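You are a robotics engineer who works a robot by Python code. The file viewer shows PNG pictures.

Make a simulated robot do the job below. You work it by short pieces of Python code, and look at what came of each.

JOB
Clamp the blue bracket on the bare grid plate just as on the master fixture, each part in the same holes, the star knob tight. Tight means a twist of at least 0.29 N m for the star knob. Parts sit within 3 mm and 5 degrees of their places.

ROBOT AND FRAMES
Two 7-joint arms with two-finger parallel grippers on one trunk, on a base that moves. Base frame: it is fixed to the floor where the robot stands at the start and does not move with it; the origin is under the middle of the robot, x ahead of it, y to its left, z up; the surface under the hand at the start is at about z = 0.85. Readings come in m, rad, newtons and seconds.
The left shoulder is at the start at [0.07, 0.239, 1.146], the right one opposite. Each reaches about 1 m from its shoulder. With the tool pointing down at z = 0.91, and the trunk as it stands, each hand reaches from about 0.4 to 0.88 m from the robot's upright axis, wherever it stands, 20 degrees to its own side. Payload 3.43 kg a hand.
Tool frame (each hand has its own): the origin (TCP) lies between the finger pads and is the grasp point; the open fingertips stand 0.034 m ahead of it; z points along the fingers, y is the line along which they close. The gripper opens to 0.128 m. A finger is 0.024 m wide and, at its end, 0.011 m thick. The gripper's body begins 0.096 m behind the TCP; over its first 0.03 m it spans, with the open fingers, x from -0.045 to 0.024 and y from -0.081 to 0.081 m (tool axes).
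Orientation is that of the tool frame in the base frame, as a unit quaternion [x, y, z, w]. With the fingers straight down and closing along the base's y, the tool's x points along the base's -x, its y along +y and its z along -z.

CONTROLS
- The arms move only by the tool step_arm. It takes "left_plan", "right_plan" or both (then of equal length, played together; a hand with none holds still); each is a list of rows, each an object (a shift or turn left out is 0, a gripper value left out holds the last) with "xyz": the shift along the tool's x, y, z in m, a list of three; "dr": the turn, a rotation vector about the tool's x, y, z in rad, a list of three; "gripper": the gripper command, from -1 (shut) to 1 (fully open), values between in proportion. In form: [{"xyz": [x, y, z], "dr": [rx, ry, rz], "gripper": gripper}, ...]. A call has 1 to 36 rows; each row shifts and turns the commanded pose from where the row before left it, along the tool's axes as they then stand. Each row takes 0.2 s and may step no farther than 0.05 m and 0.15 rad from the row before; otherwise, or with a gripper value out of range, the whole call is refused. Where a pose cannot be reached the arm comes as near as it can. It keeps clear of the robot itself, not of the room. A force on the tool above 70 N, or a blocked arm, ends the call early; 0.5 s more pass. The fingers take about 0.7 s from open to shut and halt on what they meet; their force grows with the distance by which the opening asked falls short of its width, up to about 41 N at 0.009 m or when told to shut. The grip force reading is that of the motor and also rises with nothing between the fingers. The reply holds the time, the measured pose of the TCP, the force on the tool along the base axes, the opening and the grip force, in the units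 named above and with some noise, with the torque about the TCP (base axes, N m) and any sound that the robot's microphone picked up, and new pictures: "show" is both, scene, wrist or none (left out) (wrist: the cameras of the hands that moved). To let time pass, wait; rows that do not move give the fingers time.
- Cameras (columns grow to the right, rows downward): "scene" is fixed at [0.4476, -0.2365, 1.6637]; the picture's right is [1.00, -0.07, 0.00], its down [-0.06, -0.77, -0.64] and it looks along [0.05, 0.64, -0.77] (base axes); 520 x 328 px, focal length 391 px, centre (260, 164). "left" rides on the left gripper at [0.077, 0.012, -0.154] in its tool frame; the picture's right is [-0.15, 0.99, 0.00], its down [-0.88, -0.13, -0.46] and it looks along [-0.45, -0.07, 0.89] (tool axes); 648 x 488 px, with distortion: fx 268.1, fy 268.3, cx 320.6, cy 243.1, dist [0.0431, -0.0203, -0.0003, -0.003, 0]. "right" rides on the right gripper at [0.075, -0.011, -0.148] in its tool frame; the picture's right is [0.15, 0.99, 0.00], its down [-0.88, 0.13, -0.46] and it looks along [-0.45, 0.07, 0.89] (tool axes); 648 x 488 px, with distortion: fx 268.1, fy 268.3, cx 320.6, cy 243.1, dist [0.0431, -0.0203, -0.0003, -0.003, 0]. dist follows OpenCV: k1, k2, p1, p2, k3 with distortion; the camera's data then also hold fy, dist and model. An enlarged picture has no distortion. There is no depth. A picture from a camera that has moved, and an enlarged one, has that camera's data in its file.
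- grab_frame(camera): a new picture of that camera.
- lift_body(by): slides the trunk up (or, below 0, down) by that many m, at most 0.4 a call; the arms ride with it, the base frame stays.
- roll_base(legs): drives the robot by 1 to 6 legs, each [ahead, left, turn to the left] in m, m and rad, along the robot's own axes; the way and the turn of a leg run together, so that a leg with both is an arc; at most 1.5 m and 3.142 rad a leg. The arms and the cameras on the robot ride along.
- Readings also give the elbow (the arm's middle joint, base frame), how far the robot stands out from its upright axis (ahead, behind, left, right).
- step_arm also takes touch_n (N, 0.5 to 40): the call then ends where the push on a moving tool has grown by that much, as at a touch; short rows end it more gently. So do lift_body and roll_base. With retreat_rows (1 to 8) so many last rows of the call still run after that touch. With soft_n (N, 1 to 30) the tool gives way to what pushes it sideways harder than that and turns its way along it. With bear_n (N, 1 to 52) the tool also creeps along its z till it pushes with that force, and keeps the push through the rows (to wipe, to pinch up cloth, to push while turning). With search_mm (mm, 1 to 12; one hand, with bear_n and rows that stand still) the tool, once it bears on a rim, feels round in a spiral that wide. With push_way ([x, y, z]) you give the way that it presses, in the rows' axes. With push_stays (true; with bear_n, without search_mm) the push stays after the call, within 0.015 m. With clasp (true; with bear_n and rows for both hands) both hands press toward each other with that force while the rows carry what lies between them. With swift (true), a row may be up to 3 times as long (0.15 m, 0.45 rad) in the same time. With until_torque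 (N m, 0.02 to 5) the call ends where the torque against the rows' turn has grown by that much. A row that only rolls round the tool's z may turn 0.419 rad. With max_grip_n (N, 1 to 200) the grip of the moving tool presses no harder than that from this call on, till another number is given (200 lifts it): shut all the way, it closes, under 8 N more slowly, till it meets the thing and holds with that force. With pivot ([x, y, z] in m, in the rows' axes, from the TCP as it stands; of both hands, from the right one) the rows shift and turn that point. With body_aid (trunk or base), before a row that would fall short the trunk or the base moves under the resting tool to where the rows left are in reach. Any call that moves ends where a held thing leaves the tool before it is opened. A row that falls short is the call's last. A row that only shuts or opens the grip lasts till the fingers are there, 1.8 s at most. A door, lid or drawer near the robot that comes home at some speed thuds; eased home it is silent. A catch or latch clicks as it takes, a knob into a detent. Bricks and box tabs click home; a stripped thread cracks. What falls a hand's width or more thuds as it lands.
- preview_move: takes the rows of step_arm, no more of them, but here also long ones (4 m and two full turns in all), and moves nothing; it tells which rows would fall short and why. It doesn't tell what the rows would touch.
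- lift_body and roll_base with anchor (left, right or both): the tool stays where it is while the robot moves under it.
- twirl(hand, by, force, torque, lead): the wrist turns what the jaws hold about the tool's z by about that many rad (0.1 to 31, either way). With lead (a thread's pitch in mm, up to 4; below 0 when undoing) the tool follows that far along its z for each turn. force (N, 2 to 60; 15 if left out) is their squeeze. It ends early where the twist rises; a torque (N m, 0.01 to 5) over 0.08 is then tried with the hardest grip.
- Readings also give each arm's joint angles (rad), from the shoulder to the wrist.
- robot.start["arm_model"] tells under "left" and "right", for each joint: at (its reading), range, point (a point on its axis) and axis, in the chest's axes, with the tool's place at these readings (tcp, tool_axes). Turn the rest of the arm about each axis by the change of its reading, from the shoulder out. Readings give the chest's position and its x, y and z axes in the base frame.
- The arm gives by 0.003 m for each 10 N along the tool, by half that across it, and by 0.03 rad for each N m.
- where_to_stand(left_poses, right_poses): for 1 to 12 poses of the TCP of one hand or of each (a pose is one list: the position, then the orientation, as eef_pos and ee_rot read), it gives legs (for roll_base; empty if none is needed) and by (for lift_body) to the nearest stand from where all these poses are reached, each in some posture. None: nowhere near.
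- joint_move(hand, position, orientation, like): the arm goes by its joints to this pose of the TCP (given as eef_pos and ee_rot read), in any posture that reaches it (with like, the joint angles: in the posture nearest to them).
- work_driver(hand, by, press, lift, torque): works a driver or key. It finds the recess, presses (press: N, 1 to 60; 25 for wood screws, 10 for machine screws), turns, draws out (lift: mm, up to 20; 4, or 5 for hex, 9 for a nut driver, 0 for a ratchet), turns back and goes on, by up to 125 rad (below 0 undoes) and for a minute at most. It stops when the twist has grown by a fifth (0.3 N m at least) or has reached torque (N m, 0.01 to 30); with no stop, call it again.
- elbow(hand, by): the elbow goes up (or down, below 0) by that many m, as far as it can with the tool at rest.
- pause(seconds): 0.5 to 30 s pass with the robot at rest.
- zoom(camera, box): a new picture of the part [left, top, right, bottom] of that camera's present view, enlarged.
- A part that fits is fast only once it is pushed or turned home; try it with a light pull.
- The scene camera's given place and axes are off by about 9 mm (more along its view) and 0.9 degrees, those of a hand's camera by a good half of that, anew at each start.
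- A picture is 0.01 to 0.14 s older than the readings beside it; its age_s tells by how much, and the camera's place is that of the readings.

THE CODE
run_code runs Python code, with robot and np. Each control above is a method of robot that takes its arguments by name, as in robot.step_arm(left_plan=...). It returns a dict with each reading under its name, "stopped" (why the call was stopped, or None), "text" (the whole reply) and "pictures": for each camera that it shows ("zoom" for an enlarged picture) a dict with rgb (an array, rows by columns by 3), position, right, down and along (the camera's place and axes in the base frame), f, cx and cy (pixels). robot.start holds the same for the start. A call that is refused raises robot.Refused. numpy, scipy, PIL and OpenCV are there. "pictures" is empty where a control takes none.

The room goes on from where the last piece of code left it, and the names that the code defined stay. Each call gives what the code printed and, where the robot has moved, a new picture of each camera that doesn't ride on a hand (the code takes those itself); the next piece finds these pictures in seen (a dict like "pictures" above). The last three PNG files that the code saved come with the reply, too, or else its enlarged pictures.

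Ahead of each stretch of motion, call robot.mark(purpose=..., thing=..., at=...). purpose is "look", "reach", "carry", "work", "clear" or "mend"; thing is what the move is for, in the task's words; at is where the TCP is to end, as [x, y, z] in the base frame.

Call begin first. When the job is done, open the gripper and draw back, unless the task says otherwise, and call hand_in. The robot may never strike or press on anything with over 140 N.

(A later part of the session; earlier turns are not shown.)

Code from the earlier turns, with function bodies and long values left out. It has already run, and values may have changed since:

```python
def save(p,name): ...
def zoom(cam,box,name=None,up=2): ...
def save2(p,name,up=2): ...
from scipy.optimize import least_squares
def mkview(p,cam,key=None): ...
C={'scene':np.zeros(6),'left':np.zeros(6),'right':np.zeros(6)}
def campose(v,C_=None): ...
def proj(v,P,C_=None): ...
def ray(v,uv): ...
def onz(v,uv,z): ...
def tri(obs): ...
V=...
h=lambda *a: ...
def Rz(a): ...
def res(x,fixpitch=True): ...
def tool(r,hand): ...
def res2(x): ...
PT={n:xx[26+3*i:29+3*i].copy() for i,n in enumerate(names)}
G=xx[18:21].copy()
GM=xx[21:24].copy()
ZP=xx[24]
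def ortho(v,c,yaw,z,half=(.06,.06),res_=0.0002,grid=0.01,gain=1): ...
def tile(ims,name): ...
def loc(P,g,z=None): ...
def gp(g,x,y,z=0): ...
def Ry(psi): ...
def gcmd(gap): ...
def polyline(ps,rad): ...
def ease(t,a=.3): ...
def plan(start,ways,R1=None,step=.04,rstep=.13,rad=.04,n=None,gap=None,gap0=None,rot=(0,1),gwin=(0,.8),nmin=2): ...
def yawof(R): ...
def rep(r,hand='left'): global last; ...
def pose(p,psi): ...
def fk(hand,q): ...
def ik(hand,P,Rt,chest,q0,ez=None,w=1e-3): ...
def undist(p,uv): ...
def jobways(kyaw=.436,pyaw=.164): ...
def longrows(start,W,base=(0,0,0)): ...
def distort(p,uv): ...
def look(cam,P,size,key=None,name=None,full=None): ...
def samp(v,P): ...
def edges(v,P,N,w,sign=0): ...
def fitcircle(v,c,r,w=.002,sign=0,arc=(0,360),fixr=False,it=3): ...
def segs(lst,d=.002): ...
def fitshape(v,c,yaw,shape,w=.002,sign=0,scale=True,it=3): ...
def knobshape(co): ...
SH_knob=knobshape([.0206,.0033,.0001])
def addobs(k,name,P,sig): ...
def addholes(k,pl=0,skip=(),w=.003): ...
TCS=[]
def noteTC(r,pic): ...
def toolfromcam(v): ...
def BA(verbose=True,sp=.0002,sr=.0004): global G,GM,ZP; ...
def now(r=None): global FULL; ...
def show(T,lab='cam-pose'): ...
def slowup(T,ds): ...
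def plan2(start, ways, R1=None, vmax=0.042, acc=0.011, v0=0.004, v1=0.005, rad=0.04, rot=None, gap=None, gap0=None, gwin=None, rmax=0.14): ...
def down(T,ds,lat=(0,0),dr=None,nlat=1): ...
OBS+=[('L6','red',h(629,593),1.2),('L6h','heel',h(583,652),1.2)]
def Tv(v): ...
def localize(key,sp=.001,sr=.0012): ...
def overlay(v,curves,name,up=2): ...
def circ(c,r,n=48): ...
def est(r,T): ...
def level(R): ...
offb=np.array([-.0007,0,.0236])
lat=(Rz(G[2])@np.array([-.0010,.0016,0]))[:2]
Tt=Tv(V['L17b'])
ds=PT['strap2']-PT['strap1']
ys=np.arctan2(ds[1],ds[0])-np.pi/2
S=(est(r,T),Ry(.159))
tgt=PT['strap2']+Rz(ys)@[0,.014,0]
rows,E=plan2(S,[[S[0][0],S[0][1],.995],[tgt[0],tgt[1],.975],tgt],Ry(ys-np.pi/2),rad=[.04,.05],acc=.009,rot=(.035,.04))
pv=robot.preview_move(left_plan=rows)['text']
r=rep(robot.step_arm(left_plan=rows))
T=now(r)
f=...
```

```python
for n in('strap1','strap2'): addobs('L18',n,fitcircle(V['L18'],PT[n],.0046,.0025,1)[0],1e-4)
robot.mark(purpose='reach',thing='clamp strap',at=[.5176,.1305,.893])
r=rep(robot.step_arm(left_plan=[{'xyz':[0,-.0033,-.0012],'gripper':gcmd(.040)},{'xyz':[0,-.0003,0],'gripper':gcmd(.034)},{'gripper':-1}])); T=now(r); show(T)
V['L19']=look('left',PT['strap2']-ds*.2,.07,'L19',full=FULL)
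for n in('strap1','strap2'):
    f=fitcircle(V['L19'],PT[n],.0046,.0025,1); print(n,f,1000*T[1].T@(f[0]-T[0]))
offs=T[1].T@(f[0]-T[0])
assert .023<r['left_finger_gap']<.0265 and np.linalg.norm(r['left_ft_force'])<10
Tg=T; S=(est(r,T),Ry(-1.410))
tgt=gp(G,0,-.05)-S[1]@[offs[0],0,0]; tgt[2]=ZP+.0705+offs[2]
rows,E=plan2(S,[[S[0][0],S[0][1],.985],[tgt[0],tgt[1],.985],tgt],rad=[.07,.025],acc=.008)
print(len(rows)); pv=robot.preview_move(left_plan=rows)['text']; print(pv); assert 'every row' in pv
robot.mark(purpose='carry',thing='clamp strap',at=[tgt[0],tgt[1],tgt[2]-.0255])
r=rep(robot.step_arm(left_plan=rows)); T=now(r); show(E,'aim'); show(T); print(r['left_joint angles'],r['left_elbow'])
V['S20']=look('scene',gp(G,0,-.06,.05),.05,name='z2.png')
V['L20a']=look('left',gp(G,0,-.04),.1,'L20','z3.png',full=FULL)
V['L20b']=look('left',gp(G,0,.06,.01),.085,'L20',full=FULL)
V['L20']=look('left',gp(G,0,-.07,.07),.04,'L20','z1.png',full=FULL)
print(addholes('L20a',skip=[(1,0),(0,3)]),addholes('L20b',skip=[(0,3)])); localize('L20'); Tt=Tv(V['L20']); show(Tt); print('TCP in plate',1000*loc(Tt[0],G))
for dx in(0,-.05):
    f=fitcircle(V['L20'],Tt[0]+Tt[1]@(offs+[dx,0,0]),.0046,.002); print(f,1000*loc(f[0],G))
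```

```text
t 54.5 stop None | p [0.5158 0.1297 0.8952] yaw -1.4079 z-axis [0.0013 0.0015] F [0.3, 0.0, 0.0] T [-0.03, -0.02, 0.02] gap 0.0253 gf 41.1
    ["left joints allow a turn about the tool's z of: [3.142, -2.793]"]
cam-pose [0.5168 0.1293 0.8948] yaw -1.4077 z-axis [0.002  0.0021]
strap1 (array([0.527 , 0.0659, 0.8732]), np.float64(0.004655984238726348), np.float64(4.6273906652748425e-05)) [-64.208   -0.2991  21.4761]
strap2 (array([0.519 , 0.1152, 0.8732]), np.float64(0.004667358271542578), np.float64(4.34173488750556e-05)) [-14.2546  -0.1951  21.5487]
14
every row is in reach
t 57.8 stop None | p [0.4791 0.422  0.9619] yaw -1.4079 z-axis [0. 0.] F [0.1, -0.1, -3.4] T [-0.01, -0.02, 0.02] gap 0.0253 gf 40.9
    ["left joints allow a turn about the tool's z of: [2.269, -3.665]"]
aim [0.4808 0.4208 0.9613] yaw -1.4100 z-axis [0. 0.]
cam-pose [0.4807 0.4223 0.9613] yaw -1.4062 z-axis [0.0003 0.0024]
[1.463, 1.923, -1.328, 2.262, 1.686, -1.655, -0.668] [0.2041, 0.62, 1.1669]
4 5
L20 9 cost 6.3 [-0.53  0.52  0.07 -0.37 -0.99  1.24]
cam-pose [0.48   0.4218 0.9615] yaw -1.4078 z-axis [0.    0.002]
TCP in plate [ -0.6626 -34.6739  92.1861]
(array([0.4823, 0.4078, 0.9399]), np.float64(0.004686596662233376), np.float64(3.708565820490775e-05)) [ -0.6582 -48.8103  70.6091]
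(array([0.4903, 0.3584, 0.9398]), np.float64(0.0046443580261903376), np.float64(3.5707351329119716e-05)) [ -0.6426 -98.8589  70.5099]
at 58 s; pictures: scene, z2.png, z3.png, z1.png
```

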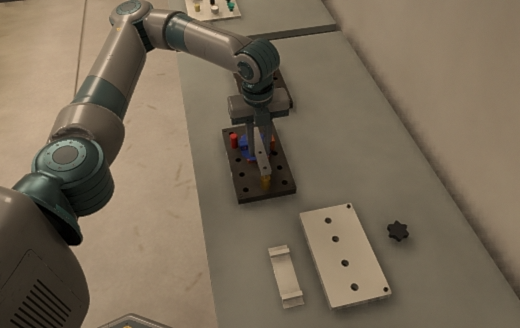

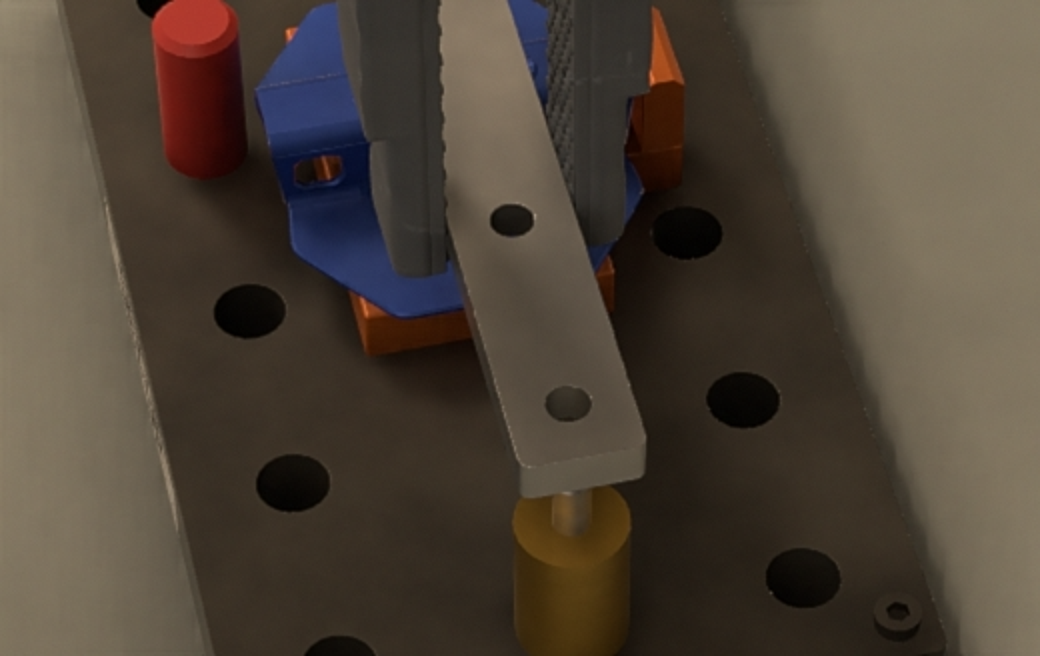

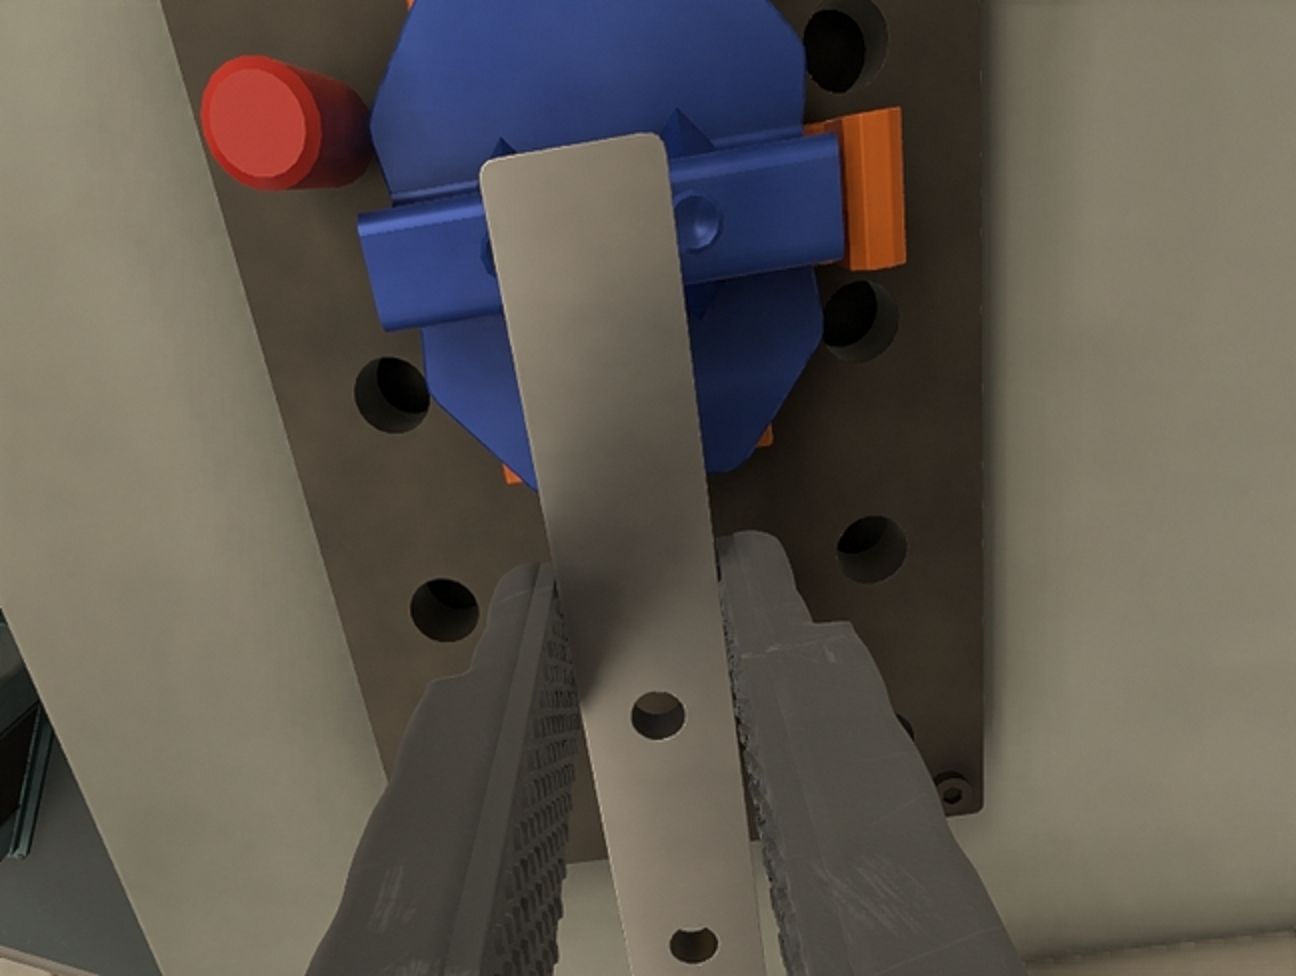

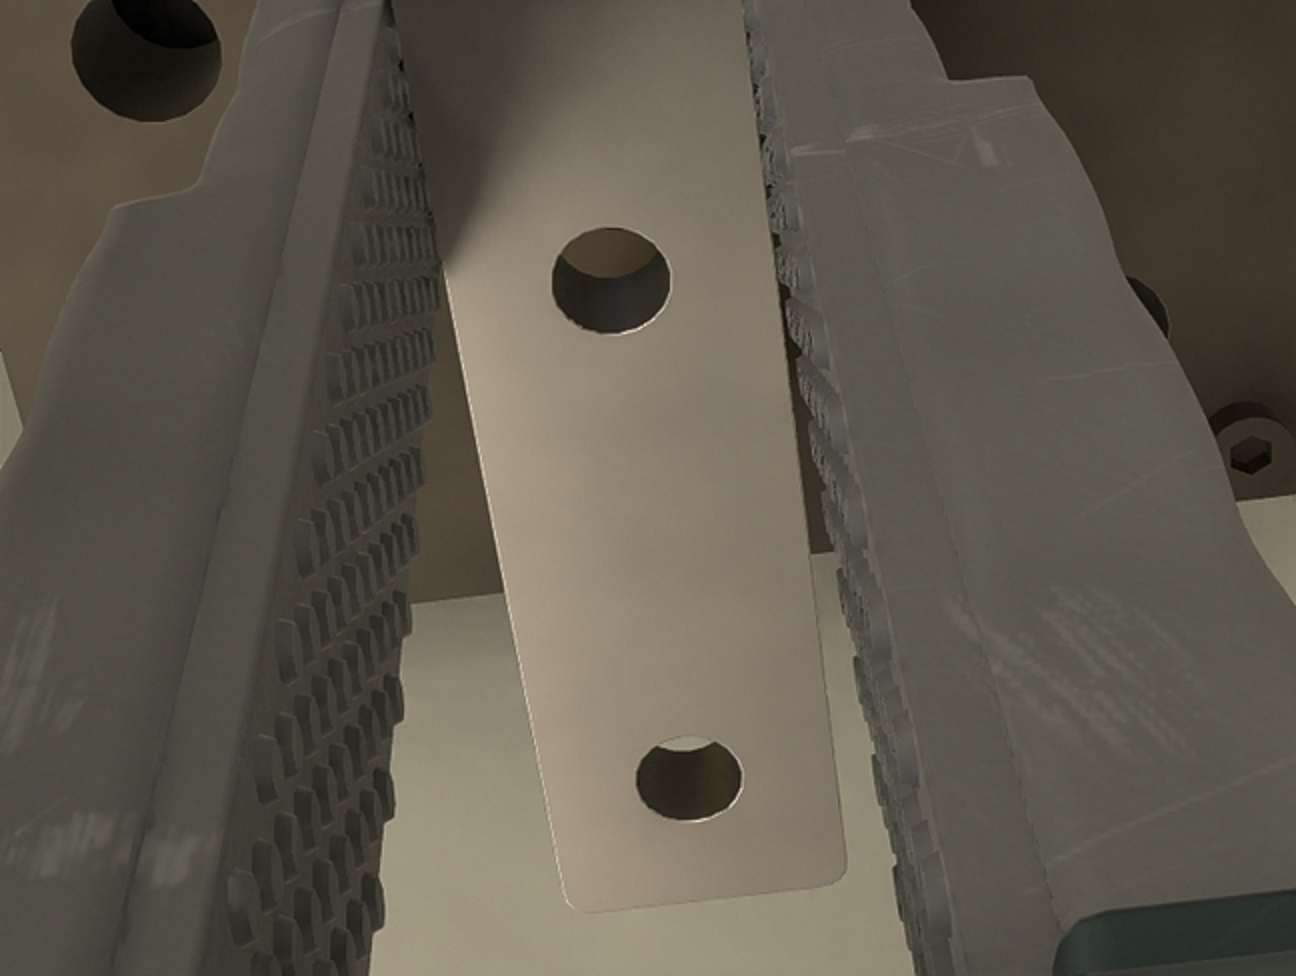

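```python
def strapholes(kl,ks,Tt):
    out=[]
    for dx in(0,-.05):
        c=Tt[0]+Tt[1]@(offs+[dx,0,0]); a=fitcircle(V[kl],c,.0046,.002,1); b=fitcircle(V[ks],a[0],.0046,.002,1)
        P,e=tri([(V[kl],proj(V[kl],a[0])[0]),(V[ks],proj(V[ks],b[0])[0])]); print('hole',1000*loc(P,G),e,b[1:]); out.append(loc(P,G))
    return out
strapholes('L20','S20',Tt)
P,e=tri([(V['S18'],h(604,518)),(V['L17b'],h(50,714))]); print('heel pin',1000*loc(P,G),e)
P,e=tri([(V['S18'],h(563.5,370)),(V['L17b'],h(284,688))]); print('stud',1000*loc(P,G),e)
f=fitcircle(V['S18'],gp(G,0,-.1,.035),.012,.002,arc=(100,310),fixr=True); print(1000*loc(f[0],G),f[1:])
f=fitcircle(V['S20'],gp(G,0,-.1,.035),.012,.002,arc=(140,400),fixr=True); print(1000*loc(f[0],G),f[1:])
f=fitcircle(V['L17b'],gp(G,0,-.1,.035),.012,.002); print(1000*loc(f[0],G),f[1:])
```

```text
hole [ -0.6285 -48.7172  70.8004] [0.02, 0.02] (np.float64(0.004509416634747684), np.float64(4.753828322616579e-05))
hole [ -0.6102 -98.6869  70.6807] [0.02, 0.02] (np.float64(0.00457969807824311), np.float64(5.068513575708826e-05))
heel pin [ -0.2387 -99.8795  49.4617] [0.23, 0.23]
stud [  0.0678 -49.752   52.5581] [0.04, 0.04]
[  -0.3814 -100.383    35.    ] (0.012, np.float64(8.018240316987231e-05))
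[  -0.2871 -100.4893   35.    ] (0.012, np.float64(9.312580228438075e-05))
[  -0.1917 -100.4533   35.    ] (np.float64(0.011994180233752566), np.float64(6.703964813517885e-05))
at 58 s; pictures: none, as the robot has not moved
```

```python
lat=(Rz(G[2])@np.array([.0003,-.0010,0]))[:2]
robot.mark(purpose='carry',thing='clamp strap',at=gp(G,0,-.036,.0665).tolist())
r=rep(robot.step_arm(left_plan=down((T[0],Ry(-1.408)),[.0035,.0025],lat=lat,nlat=2))); T=now(r); show(T)
def strapcheck(n):
    global Tt
    V[f'S{n}']=look('scene',gp(G,0,-.06,.04),.05,name='z2.png')
    V[f'L{n}a']=look('left',gp(G,0,-.04),.1,f'L{n}',full=FULL)
    V[f'L{n}b']=look('left',gp(G,0,.06,.01),.085,f'L{n}',full=FULL)
    V[f'L{n}']=look('left',gp(G,0,-.07,T[0][2]-ZP-.02),.04,f'L{n}','z1.png',full=FULL)
    addholes(f'L{n}a',skip=[(1,0),(0,3)]),addholes(f'L{n}b',skip=[(0,3)]); localize(f'L{n}'); Tt=Tv(V[f'L{n}']); show(Tt); print('TCP in plate',1000*loc(Tt[0],G))
    return strapholes(f'L{n}',f'S{n}',Tt)
hs=strapcheck(21)
```

```text
t 58.5 stop None | p [0.4796 0.421  0.9553] yaw -1.4079 z-axis [0. 0.] F [0.7, -0.4, -2.8] T [0.0, -0.02, 0.0] gap 0.0253 gf 40.9
    ["left joints allow a turn about the tool's z of: [2.269, -3.665]"]
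cam-pose [0.4817 0.421  0.9554] yaw -1.4069 z-axis [-0.0005  0.0031]
L21 9 cost 7.0 [-0.92 -0.47 -0.27 -0.69 -0.57  0.73]
cam-pose [0.4806 0.4214 0.9555] yaw -1.4078 z-axis [-0.0006  0.0024]
TCP in plate [ -0.1231 -35.1568  86.1961]
hole [ -0.0528 -49.2182  64.7211] [0.01, 0.01] (np.float64(0.004520098455942145), np.float64(6.07495379474454e-05))
hole [ -0.0133 -99.2087  64.6067] [0.02, 0.02] (np.float64(0.004595558499624732), np.float64(5.807572148869549e-05))
at 58 s; pictures: scene, z2.png, z1.png
```

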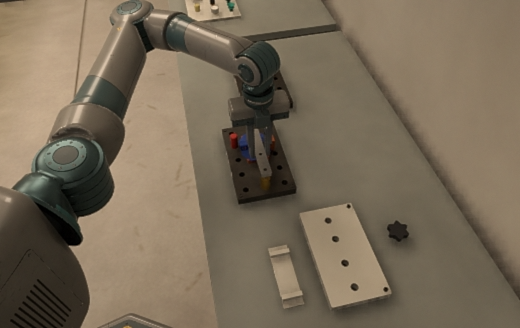

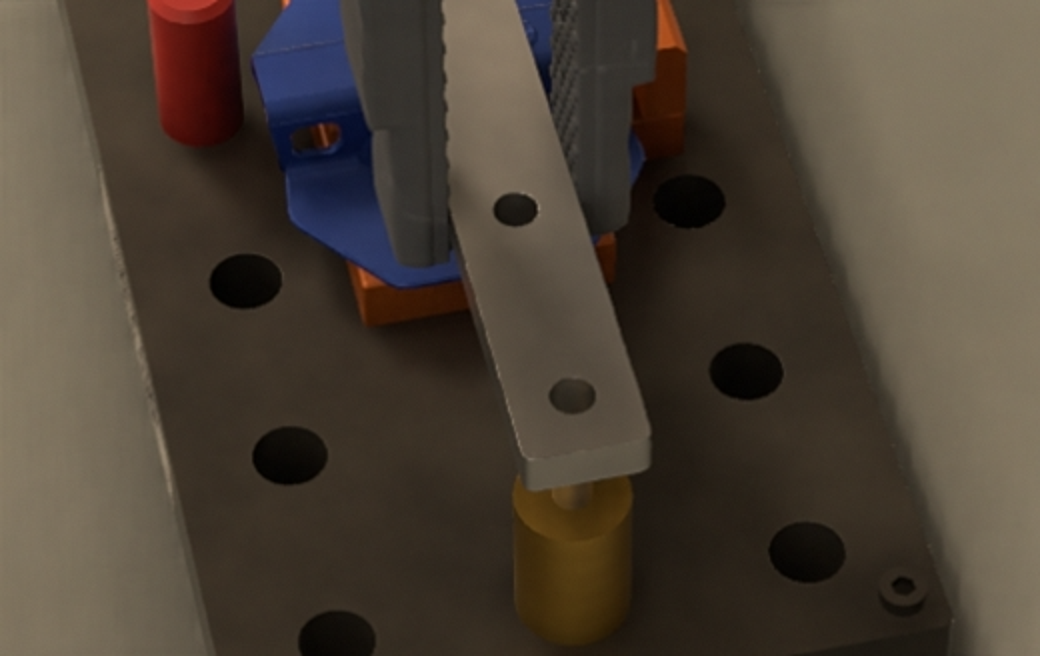

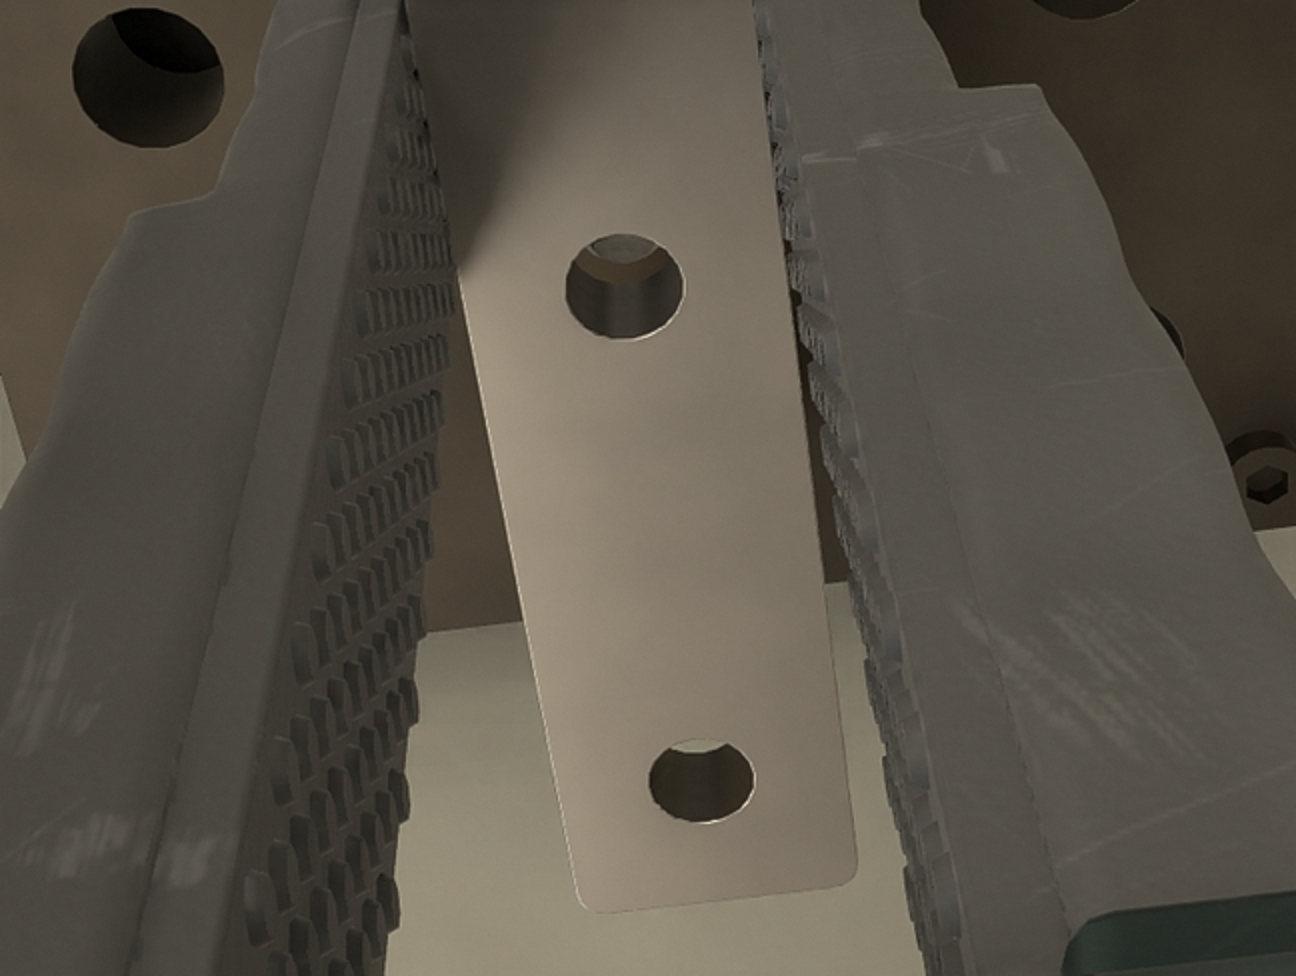

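```python
lat=(Rz(G[2])@np.array([-.0001,-.0006,0]))[:2]
r=rep(robot.step_arm(left_plan=down((T[0],Ry(-1.408)),[.0015,.002,.003,.003,.004,.003,.003,.002,.002],lat=lat,nlat=1),touch_n=8)); T=now(r); show(T)
try: hs=strapcheck(22)
except Exception as e: print(e)
```

```text
t 61.0 stop stopped in row 9 (left hand): the force on the tool changed by as much as was asked; the commanded pose now lies on the row's line, as far along as the tool got | p [0.4796 0.4202 0.935 ] yaw -1.4079 z-axis [0. 0.] F [-0.6, 1.3, -1.8] T [-0.04, 0.01, -0.02] gap 0.0253 gf 41.3
    ["left joints allow a turn about the tool's z of: [2.269, -3.665]", "stopped in row 9 (left hand): the force on the tool changed by as much as was asked; the commanded pose now lies on the row's line, as far along as the tool got"]
cam-pose [0.4822 0.4207 0.9362] yaw -1.4090 z-axis [0.0005 0.0019]
L22 8 cost 5.3 [-0.82 -0.19  0.62 -0.3  -1.04 -0.27]
cam-pose [0.4812 0.4205 0.9356] yaw -1.4092 z-axis [-0.0005  0.0016]
TCP in plate [  0.3448 -36.1281  66.3439]
hole [  0.4974 -50.2745  44.7092] [0.01, 0.01] (np.float64(0.004682507451541679), np.float64(0.00011091277544965101))
hole [   0.5922 -100.43     44.6662] [0.2, 0.2] (np.float64(0.00435909959875062), np.float64(0.000160712196237537))
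at 61 s; pictures: scene, z2.png, z1.png
```

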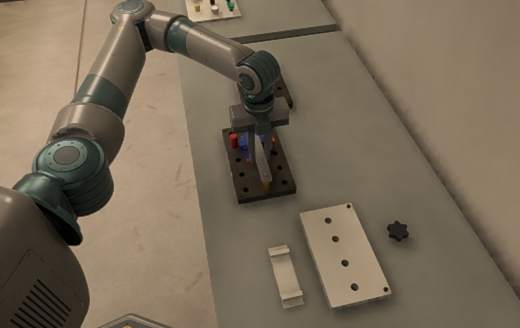

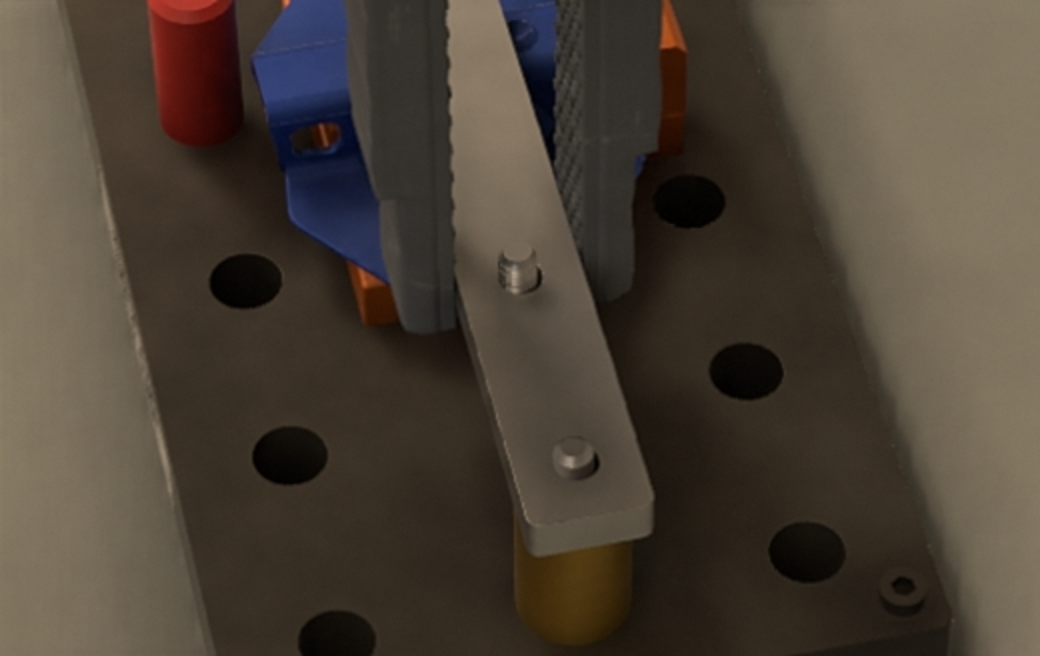

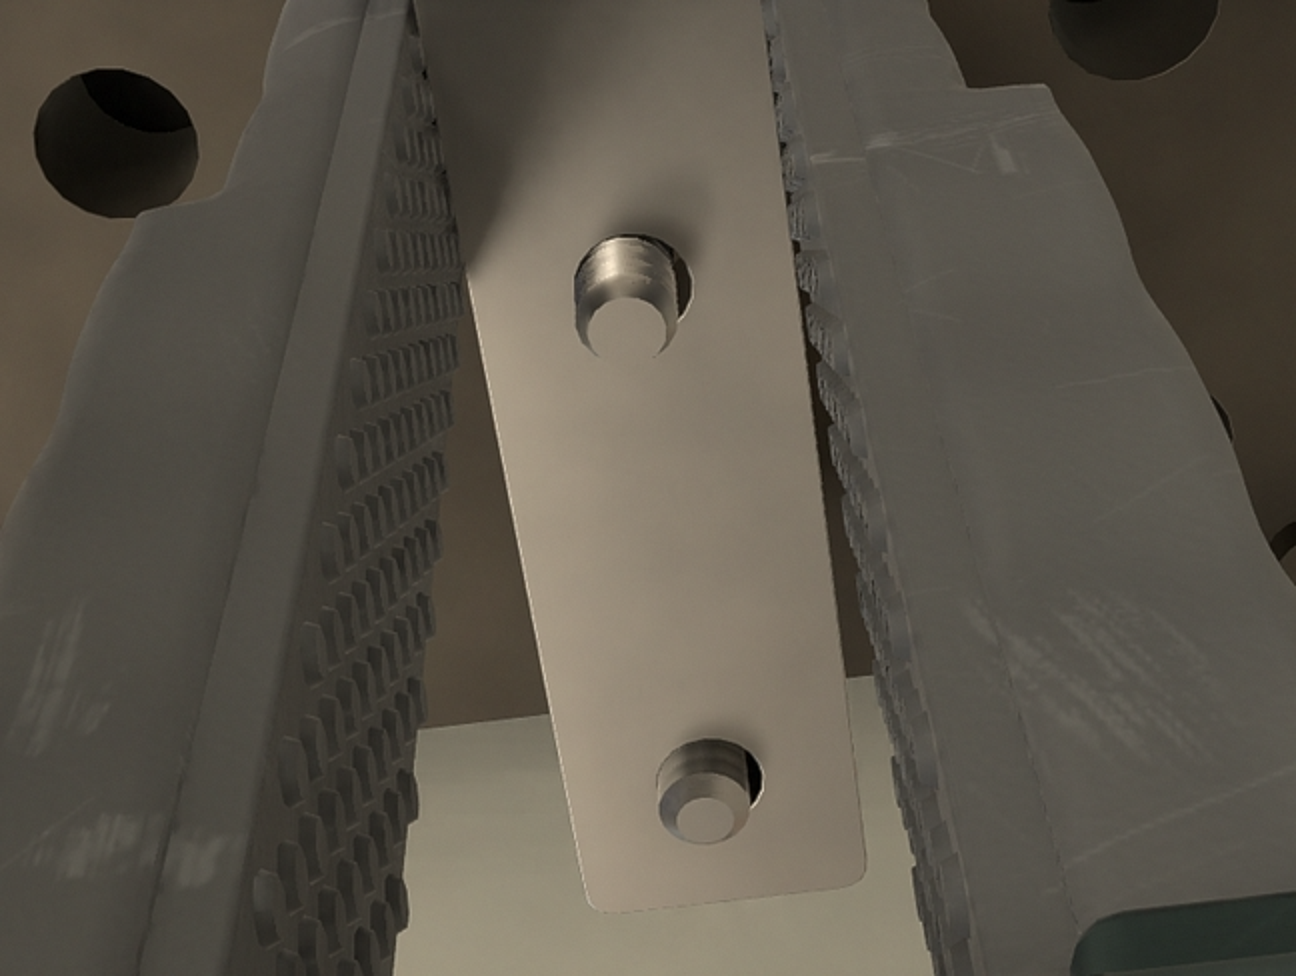

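```python
for k in('Sk','Rk','L1k'): f=fitshape(V[k],PT['knob'],np.radians(25),SH_knob,.0015); print(k,f)
yk=f[1]
robot.mark(purpose='clear',thing='clamp strap',at=T[0].tolist())
r=rep(robot.step_arm(left_plan=[{'gripper':gcmd(.044)}])); T=now(r)
assert r['left_finger_gap']>.035
S=(est(r,T),Ry(-1.4085))
tgt=PT['knob'].copy(); tgt[2]=.8935
rows,E=plan2(S,[[S[0][0],S[0][1],.99],[tgt[0],tgt[1],.975],tgt],Ry(yk),rad=[.035,.05],acc=.009,rot=(.03,.04),gap=.064,gap0=.044,gwin=(.02,.15))
print(len(rows)); pv=robot.preview_move(left_plan=rows)['text']; print(pv); assert 'every row' in pv
robot.mark(purpose='reach',thing='star knob',at=tgt.tolist())
r=rep(robot.step_arm(left_plan=rows)); T=now(r); show(E,'aim'); show(T); print(r['left_joint angles'],r['left_elbow'])
V['L23']=look('left',PT['knob'],.04,'L23','z1.png',full=FULL)
V['L23t']=look('left',PT['nest']+[.015,-.02,-.013],.1,'L23','z3.png',full=FULL)
V['S23']=look('scene',PT['knob'],.04,name='z2.png')
f=fitshape(V['L23'],PT['knob'],yk,SH_knob,.002); print(f,1000*T[1].T@(f[0]-T[0]))
```

```text
Sk (array([0.7834, 0.2085, 0.8758]), np.float64(0.43215138093834715), np.float64(1.014088510044264), np.float64(8.548934104535033e-05))
Rk (array([0.7835, 0.2085, 0.8758]), np.float64(0.4312556967061525), np.float64(1.0134194669938414), np.float64(8.994642771513967e-05))
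L1k (array([0.7833, 0.2084, 0.8758]), np.float64(0.4341122750184196), np.float64(1.0162106992057738), np.float64(7.647295948360559e-05))
t 61.6 stop None | p [0.4799 0.4206 0.9348] yaw -1.4079 z-axis [0. 0.] F [-0.1, -0.4, 0.9] T [0.0, 0.01, -0.01] gap 0.0437 gf 0.1
    ["left joints allow a turn about the tool's z of: [2.269, -3.665]"]
19
every row is in reach
t 65.9 stop None | p [0.7839 0.2095 0.8952] yaw 0.4332 z-axis [0. 0.] F [-0.4, 0.6, 0.4] T [0.02, 0.0, -0.03] gap 0.0628 gf 0.1
    ["left joints allow a turn about the tool's z of: [4.189, -1.745]"]
aim [0.7834 0.2085 0.8935] yaw 0.4341 z-axis [0. 0.]
cam-pose [0.7821 0.2073 0.8942] yaw 0.4337 z-axis [-0.0001  0.0016]
[1.363, 1.019, -1.276, 1.44, 1.443, -1.67, 1.222] [0.5191, 0.4236, 1.1055]
(array([0.782 , 0.2076, 0.8758]), np.float64(0.43419773060606603), np.float64(1.0075641207394919), np.float64(7.02528992859752e-05)) [ 0.0078  0.2186 18.3863]
at 66 s; pictures: scene, z1.png, z3.png, z2.png
```

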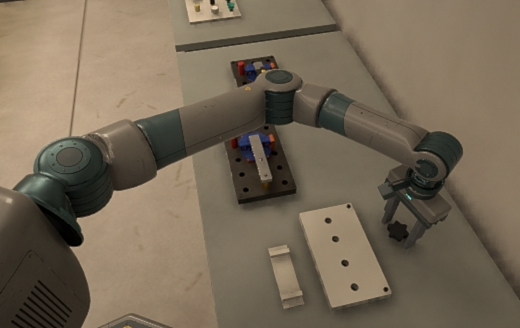

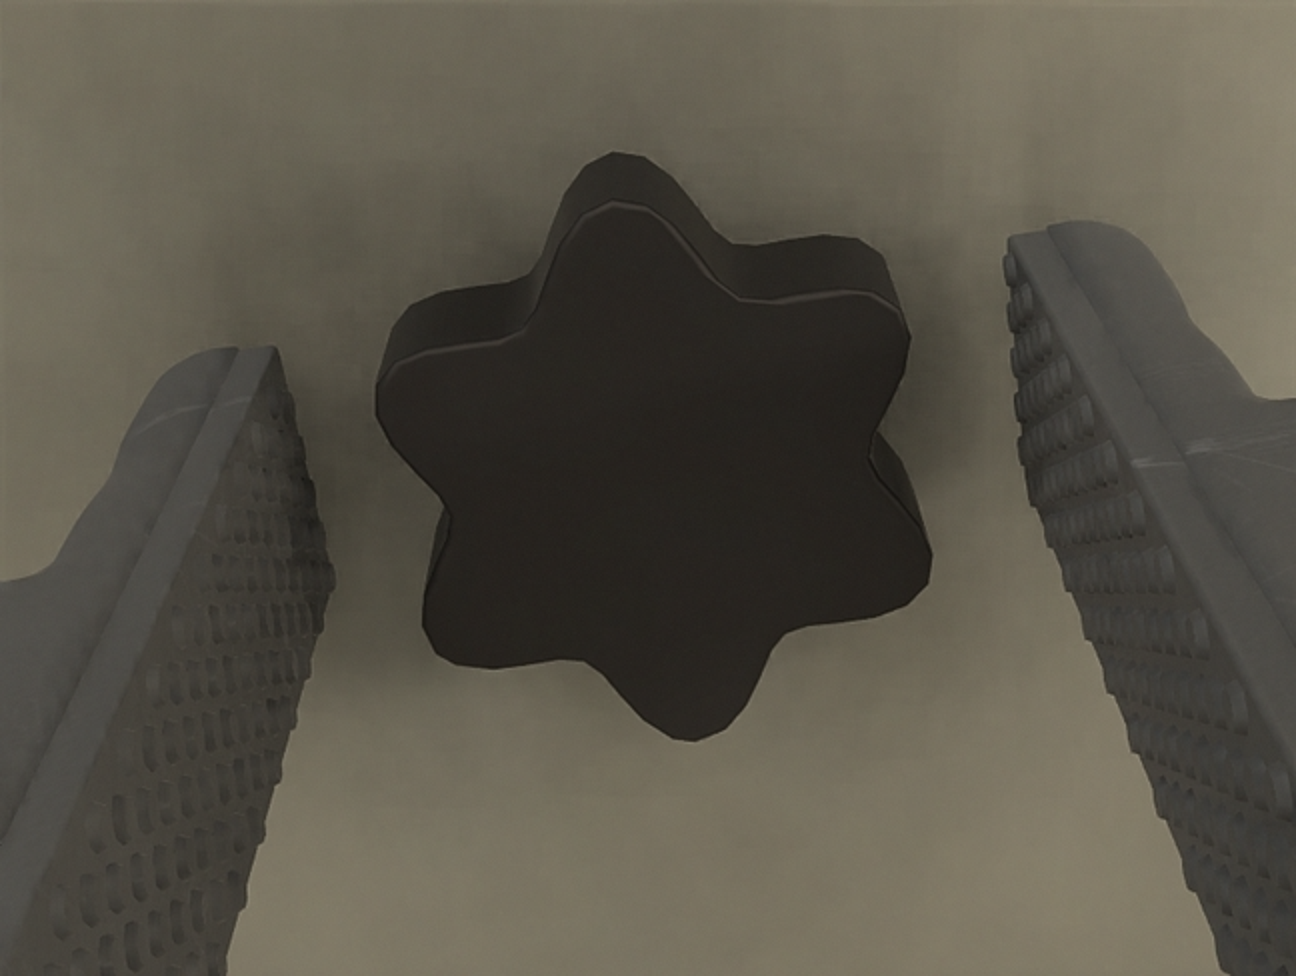

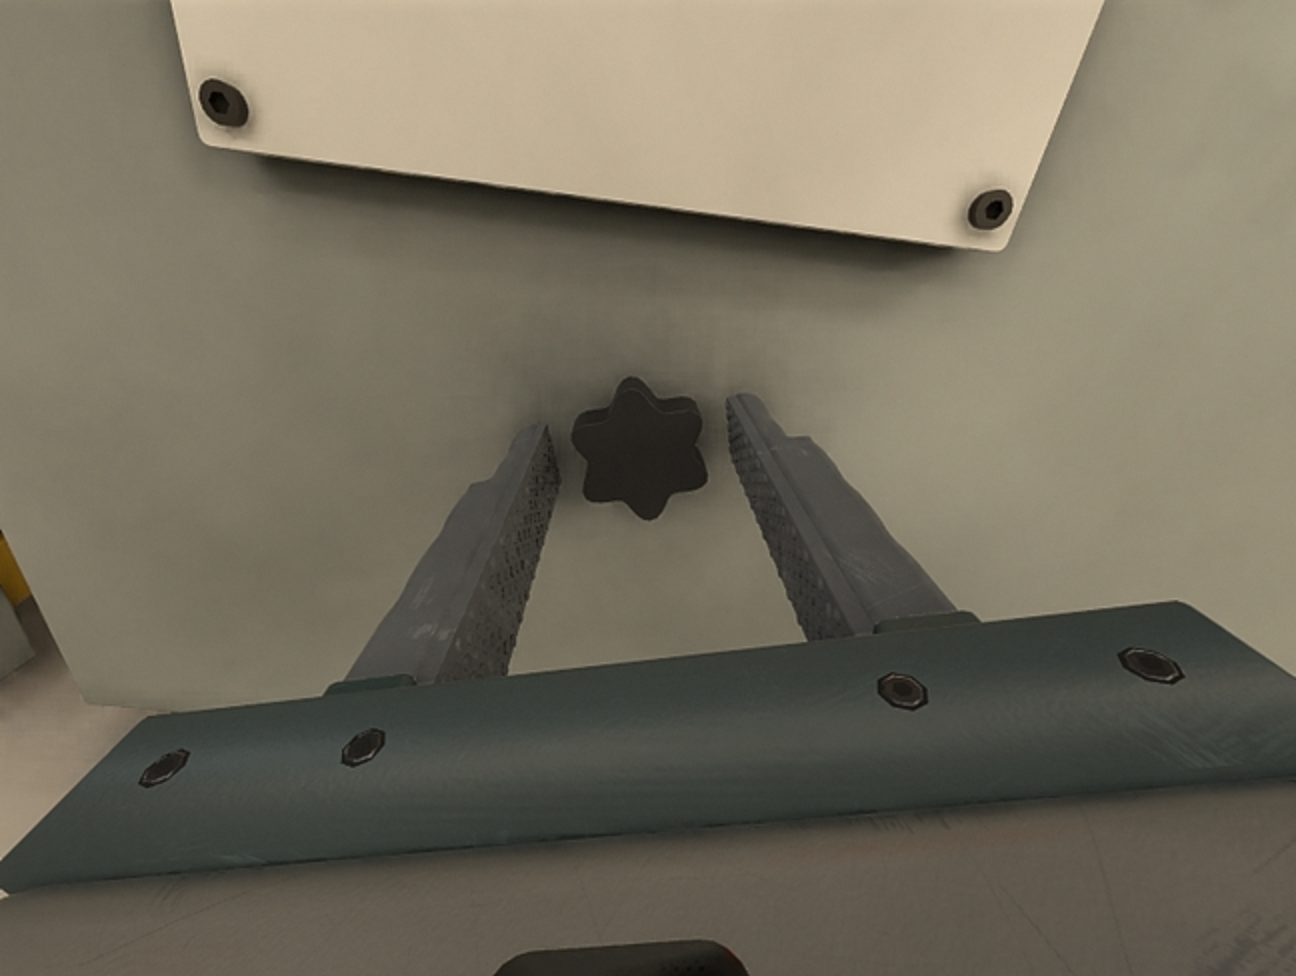

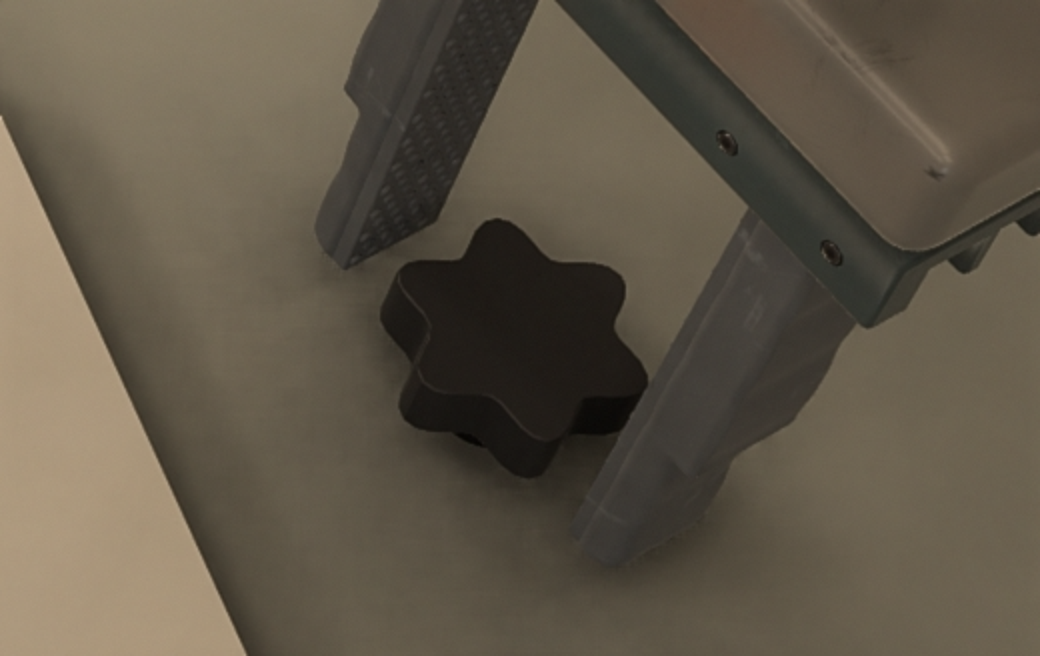

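```python
addobs('L23','knob',f[0],1.5e-4); OBS.append(('L23t','trayscrew',h(995,209.5),.5))
def ff(x):
    C['L23']=x; p,R=Tv(V['L23'])
    o=[x/([.001]*3+[.0012]*3)]+[(proj(V[k],PT[n])[0]-uv)/s for k,n,uv,s in OBS if V[k]['key']=='L23']
    o+=[(proj(V['S23'],p+R@[.0116,.0314,.0341])[0]-h(345,269.5))/.7,(proj(V['S23'],p+R@[-.0116,.0314,.0341])[0]-h(438,220))/.7]
    return np.concatenate(o)
s=least_squares(ff,np.zeros(6),x_scale=.001); ff(s.x); print(s.cost,1000*s.x,s.fun); Tt=Tv(V['L23']); show(Tt)
f=fitshape(V['L23'],PT['knob'],yk,SH_knob,.002); print(f,1000*Tt[1].T@(f[0]-Tt[0]))
print(np.mean(TCS,0),np.std(TCS,0),len(TCS))
# knob geometry: master and loose
c=gp(GM,0,-.05)
overlay(V['Sm'],[circ(c+[0,0,.045],.010),SH_knob[0]@Rz(GM[2]+np.pi/6).T*1.014+c+[0,0,.073],SH_knob[0]@Rz(GM[2]+np.pi/6).T*1.014+c+[0,0,.059]],'z1.png',3)
c=PT['knob']
overlay(V['L1k'],[circ(c-[0,0,.028],.010),SH_knob[0]@Rz(yk).T*1.014+c,SH_knob[0]@Rz(yk).T*1.014+c-[0,0,.014]],'z2.png',2)
```

```text
3.5385899049286444 [ 0.4953  1.3674  0.1784 -0.5937  0.245   0.0071] [ 0.4953  1.3674  0.1784 -0.4948  0.2041  0.0059 -0.5615 -0.0266 -1.0647  0.4246  0.8655  0.9661  0.2961  1.1153]
cam-pose [0.7833 0.2082 0.8947] yaw 0.4338 z-axis [0.0004 0.002 ]
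(array([0.7834, 0.2085, 0.8758]), np.float64(0.43423765527897734), np.float64(1.0109205127740886), np.float64(7.243717108254395e-05)) [-0.2038  0.1903 18.8978]
[ 0.0766  0.0115 -0.1546 -0.3496 -0.4056  1.6817] [0.0008 0.0014 0.0008 0.0014 0.0014 0.0013] 29
at 66 s; pictures: z1.png, z2.png
```

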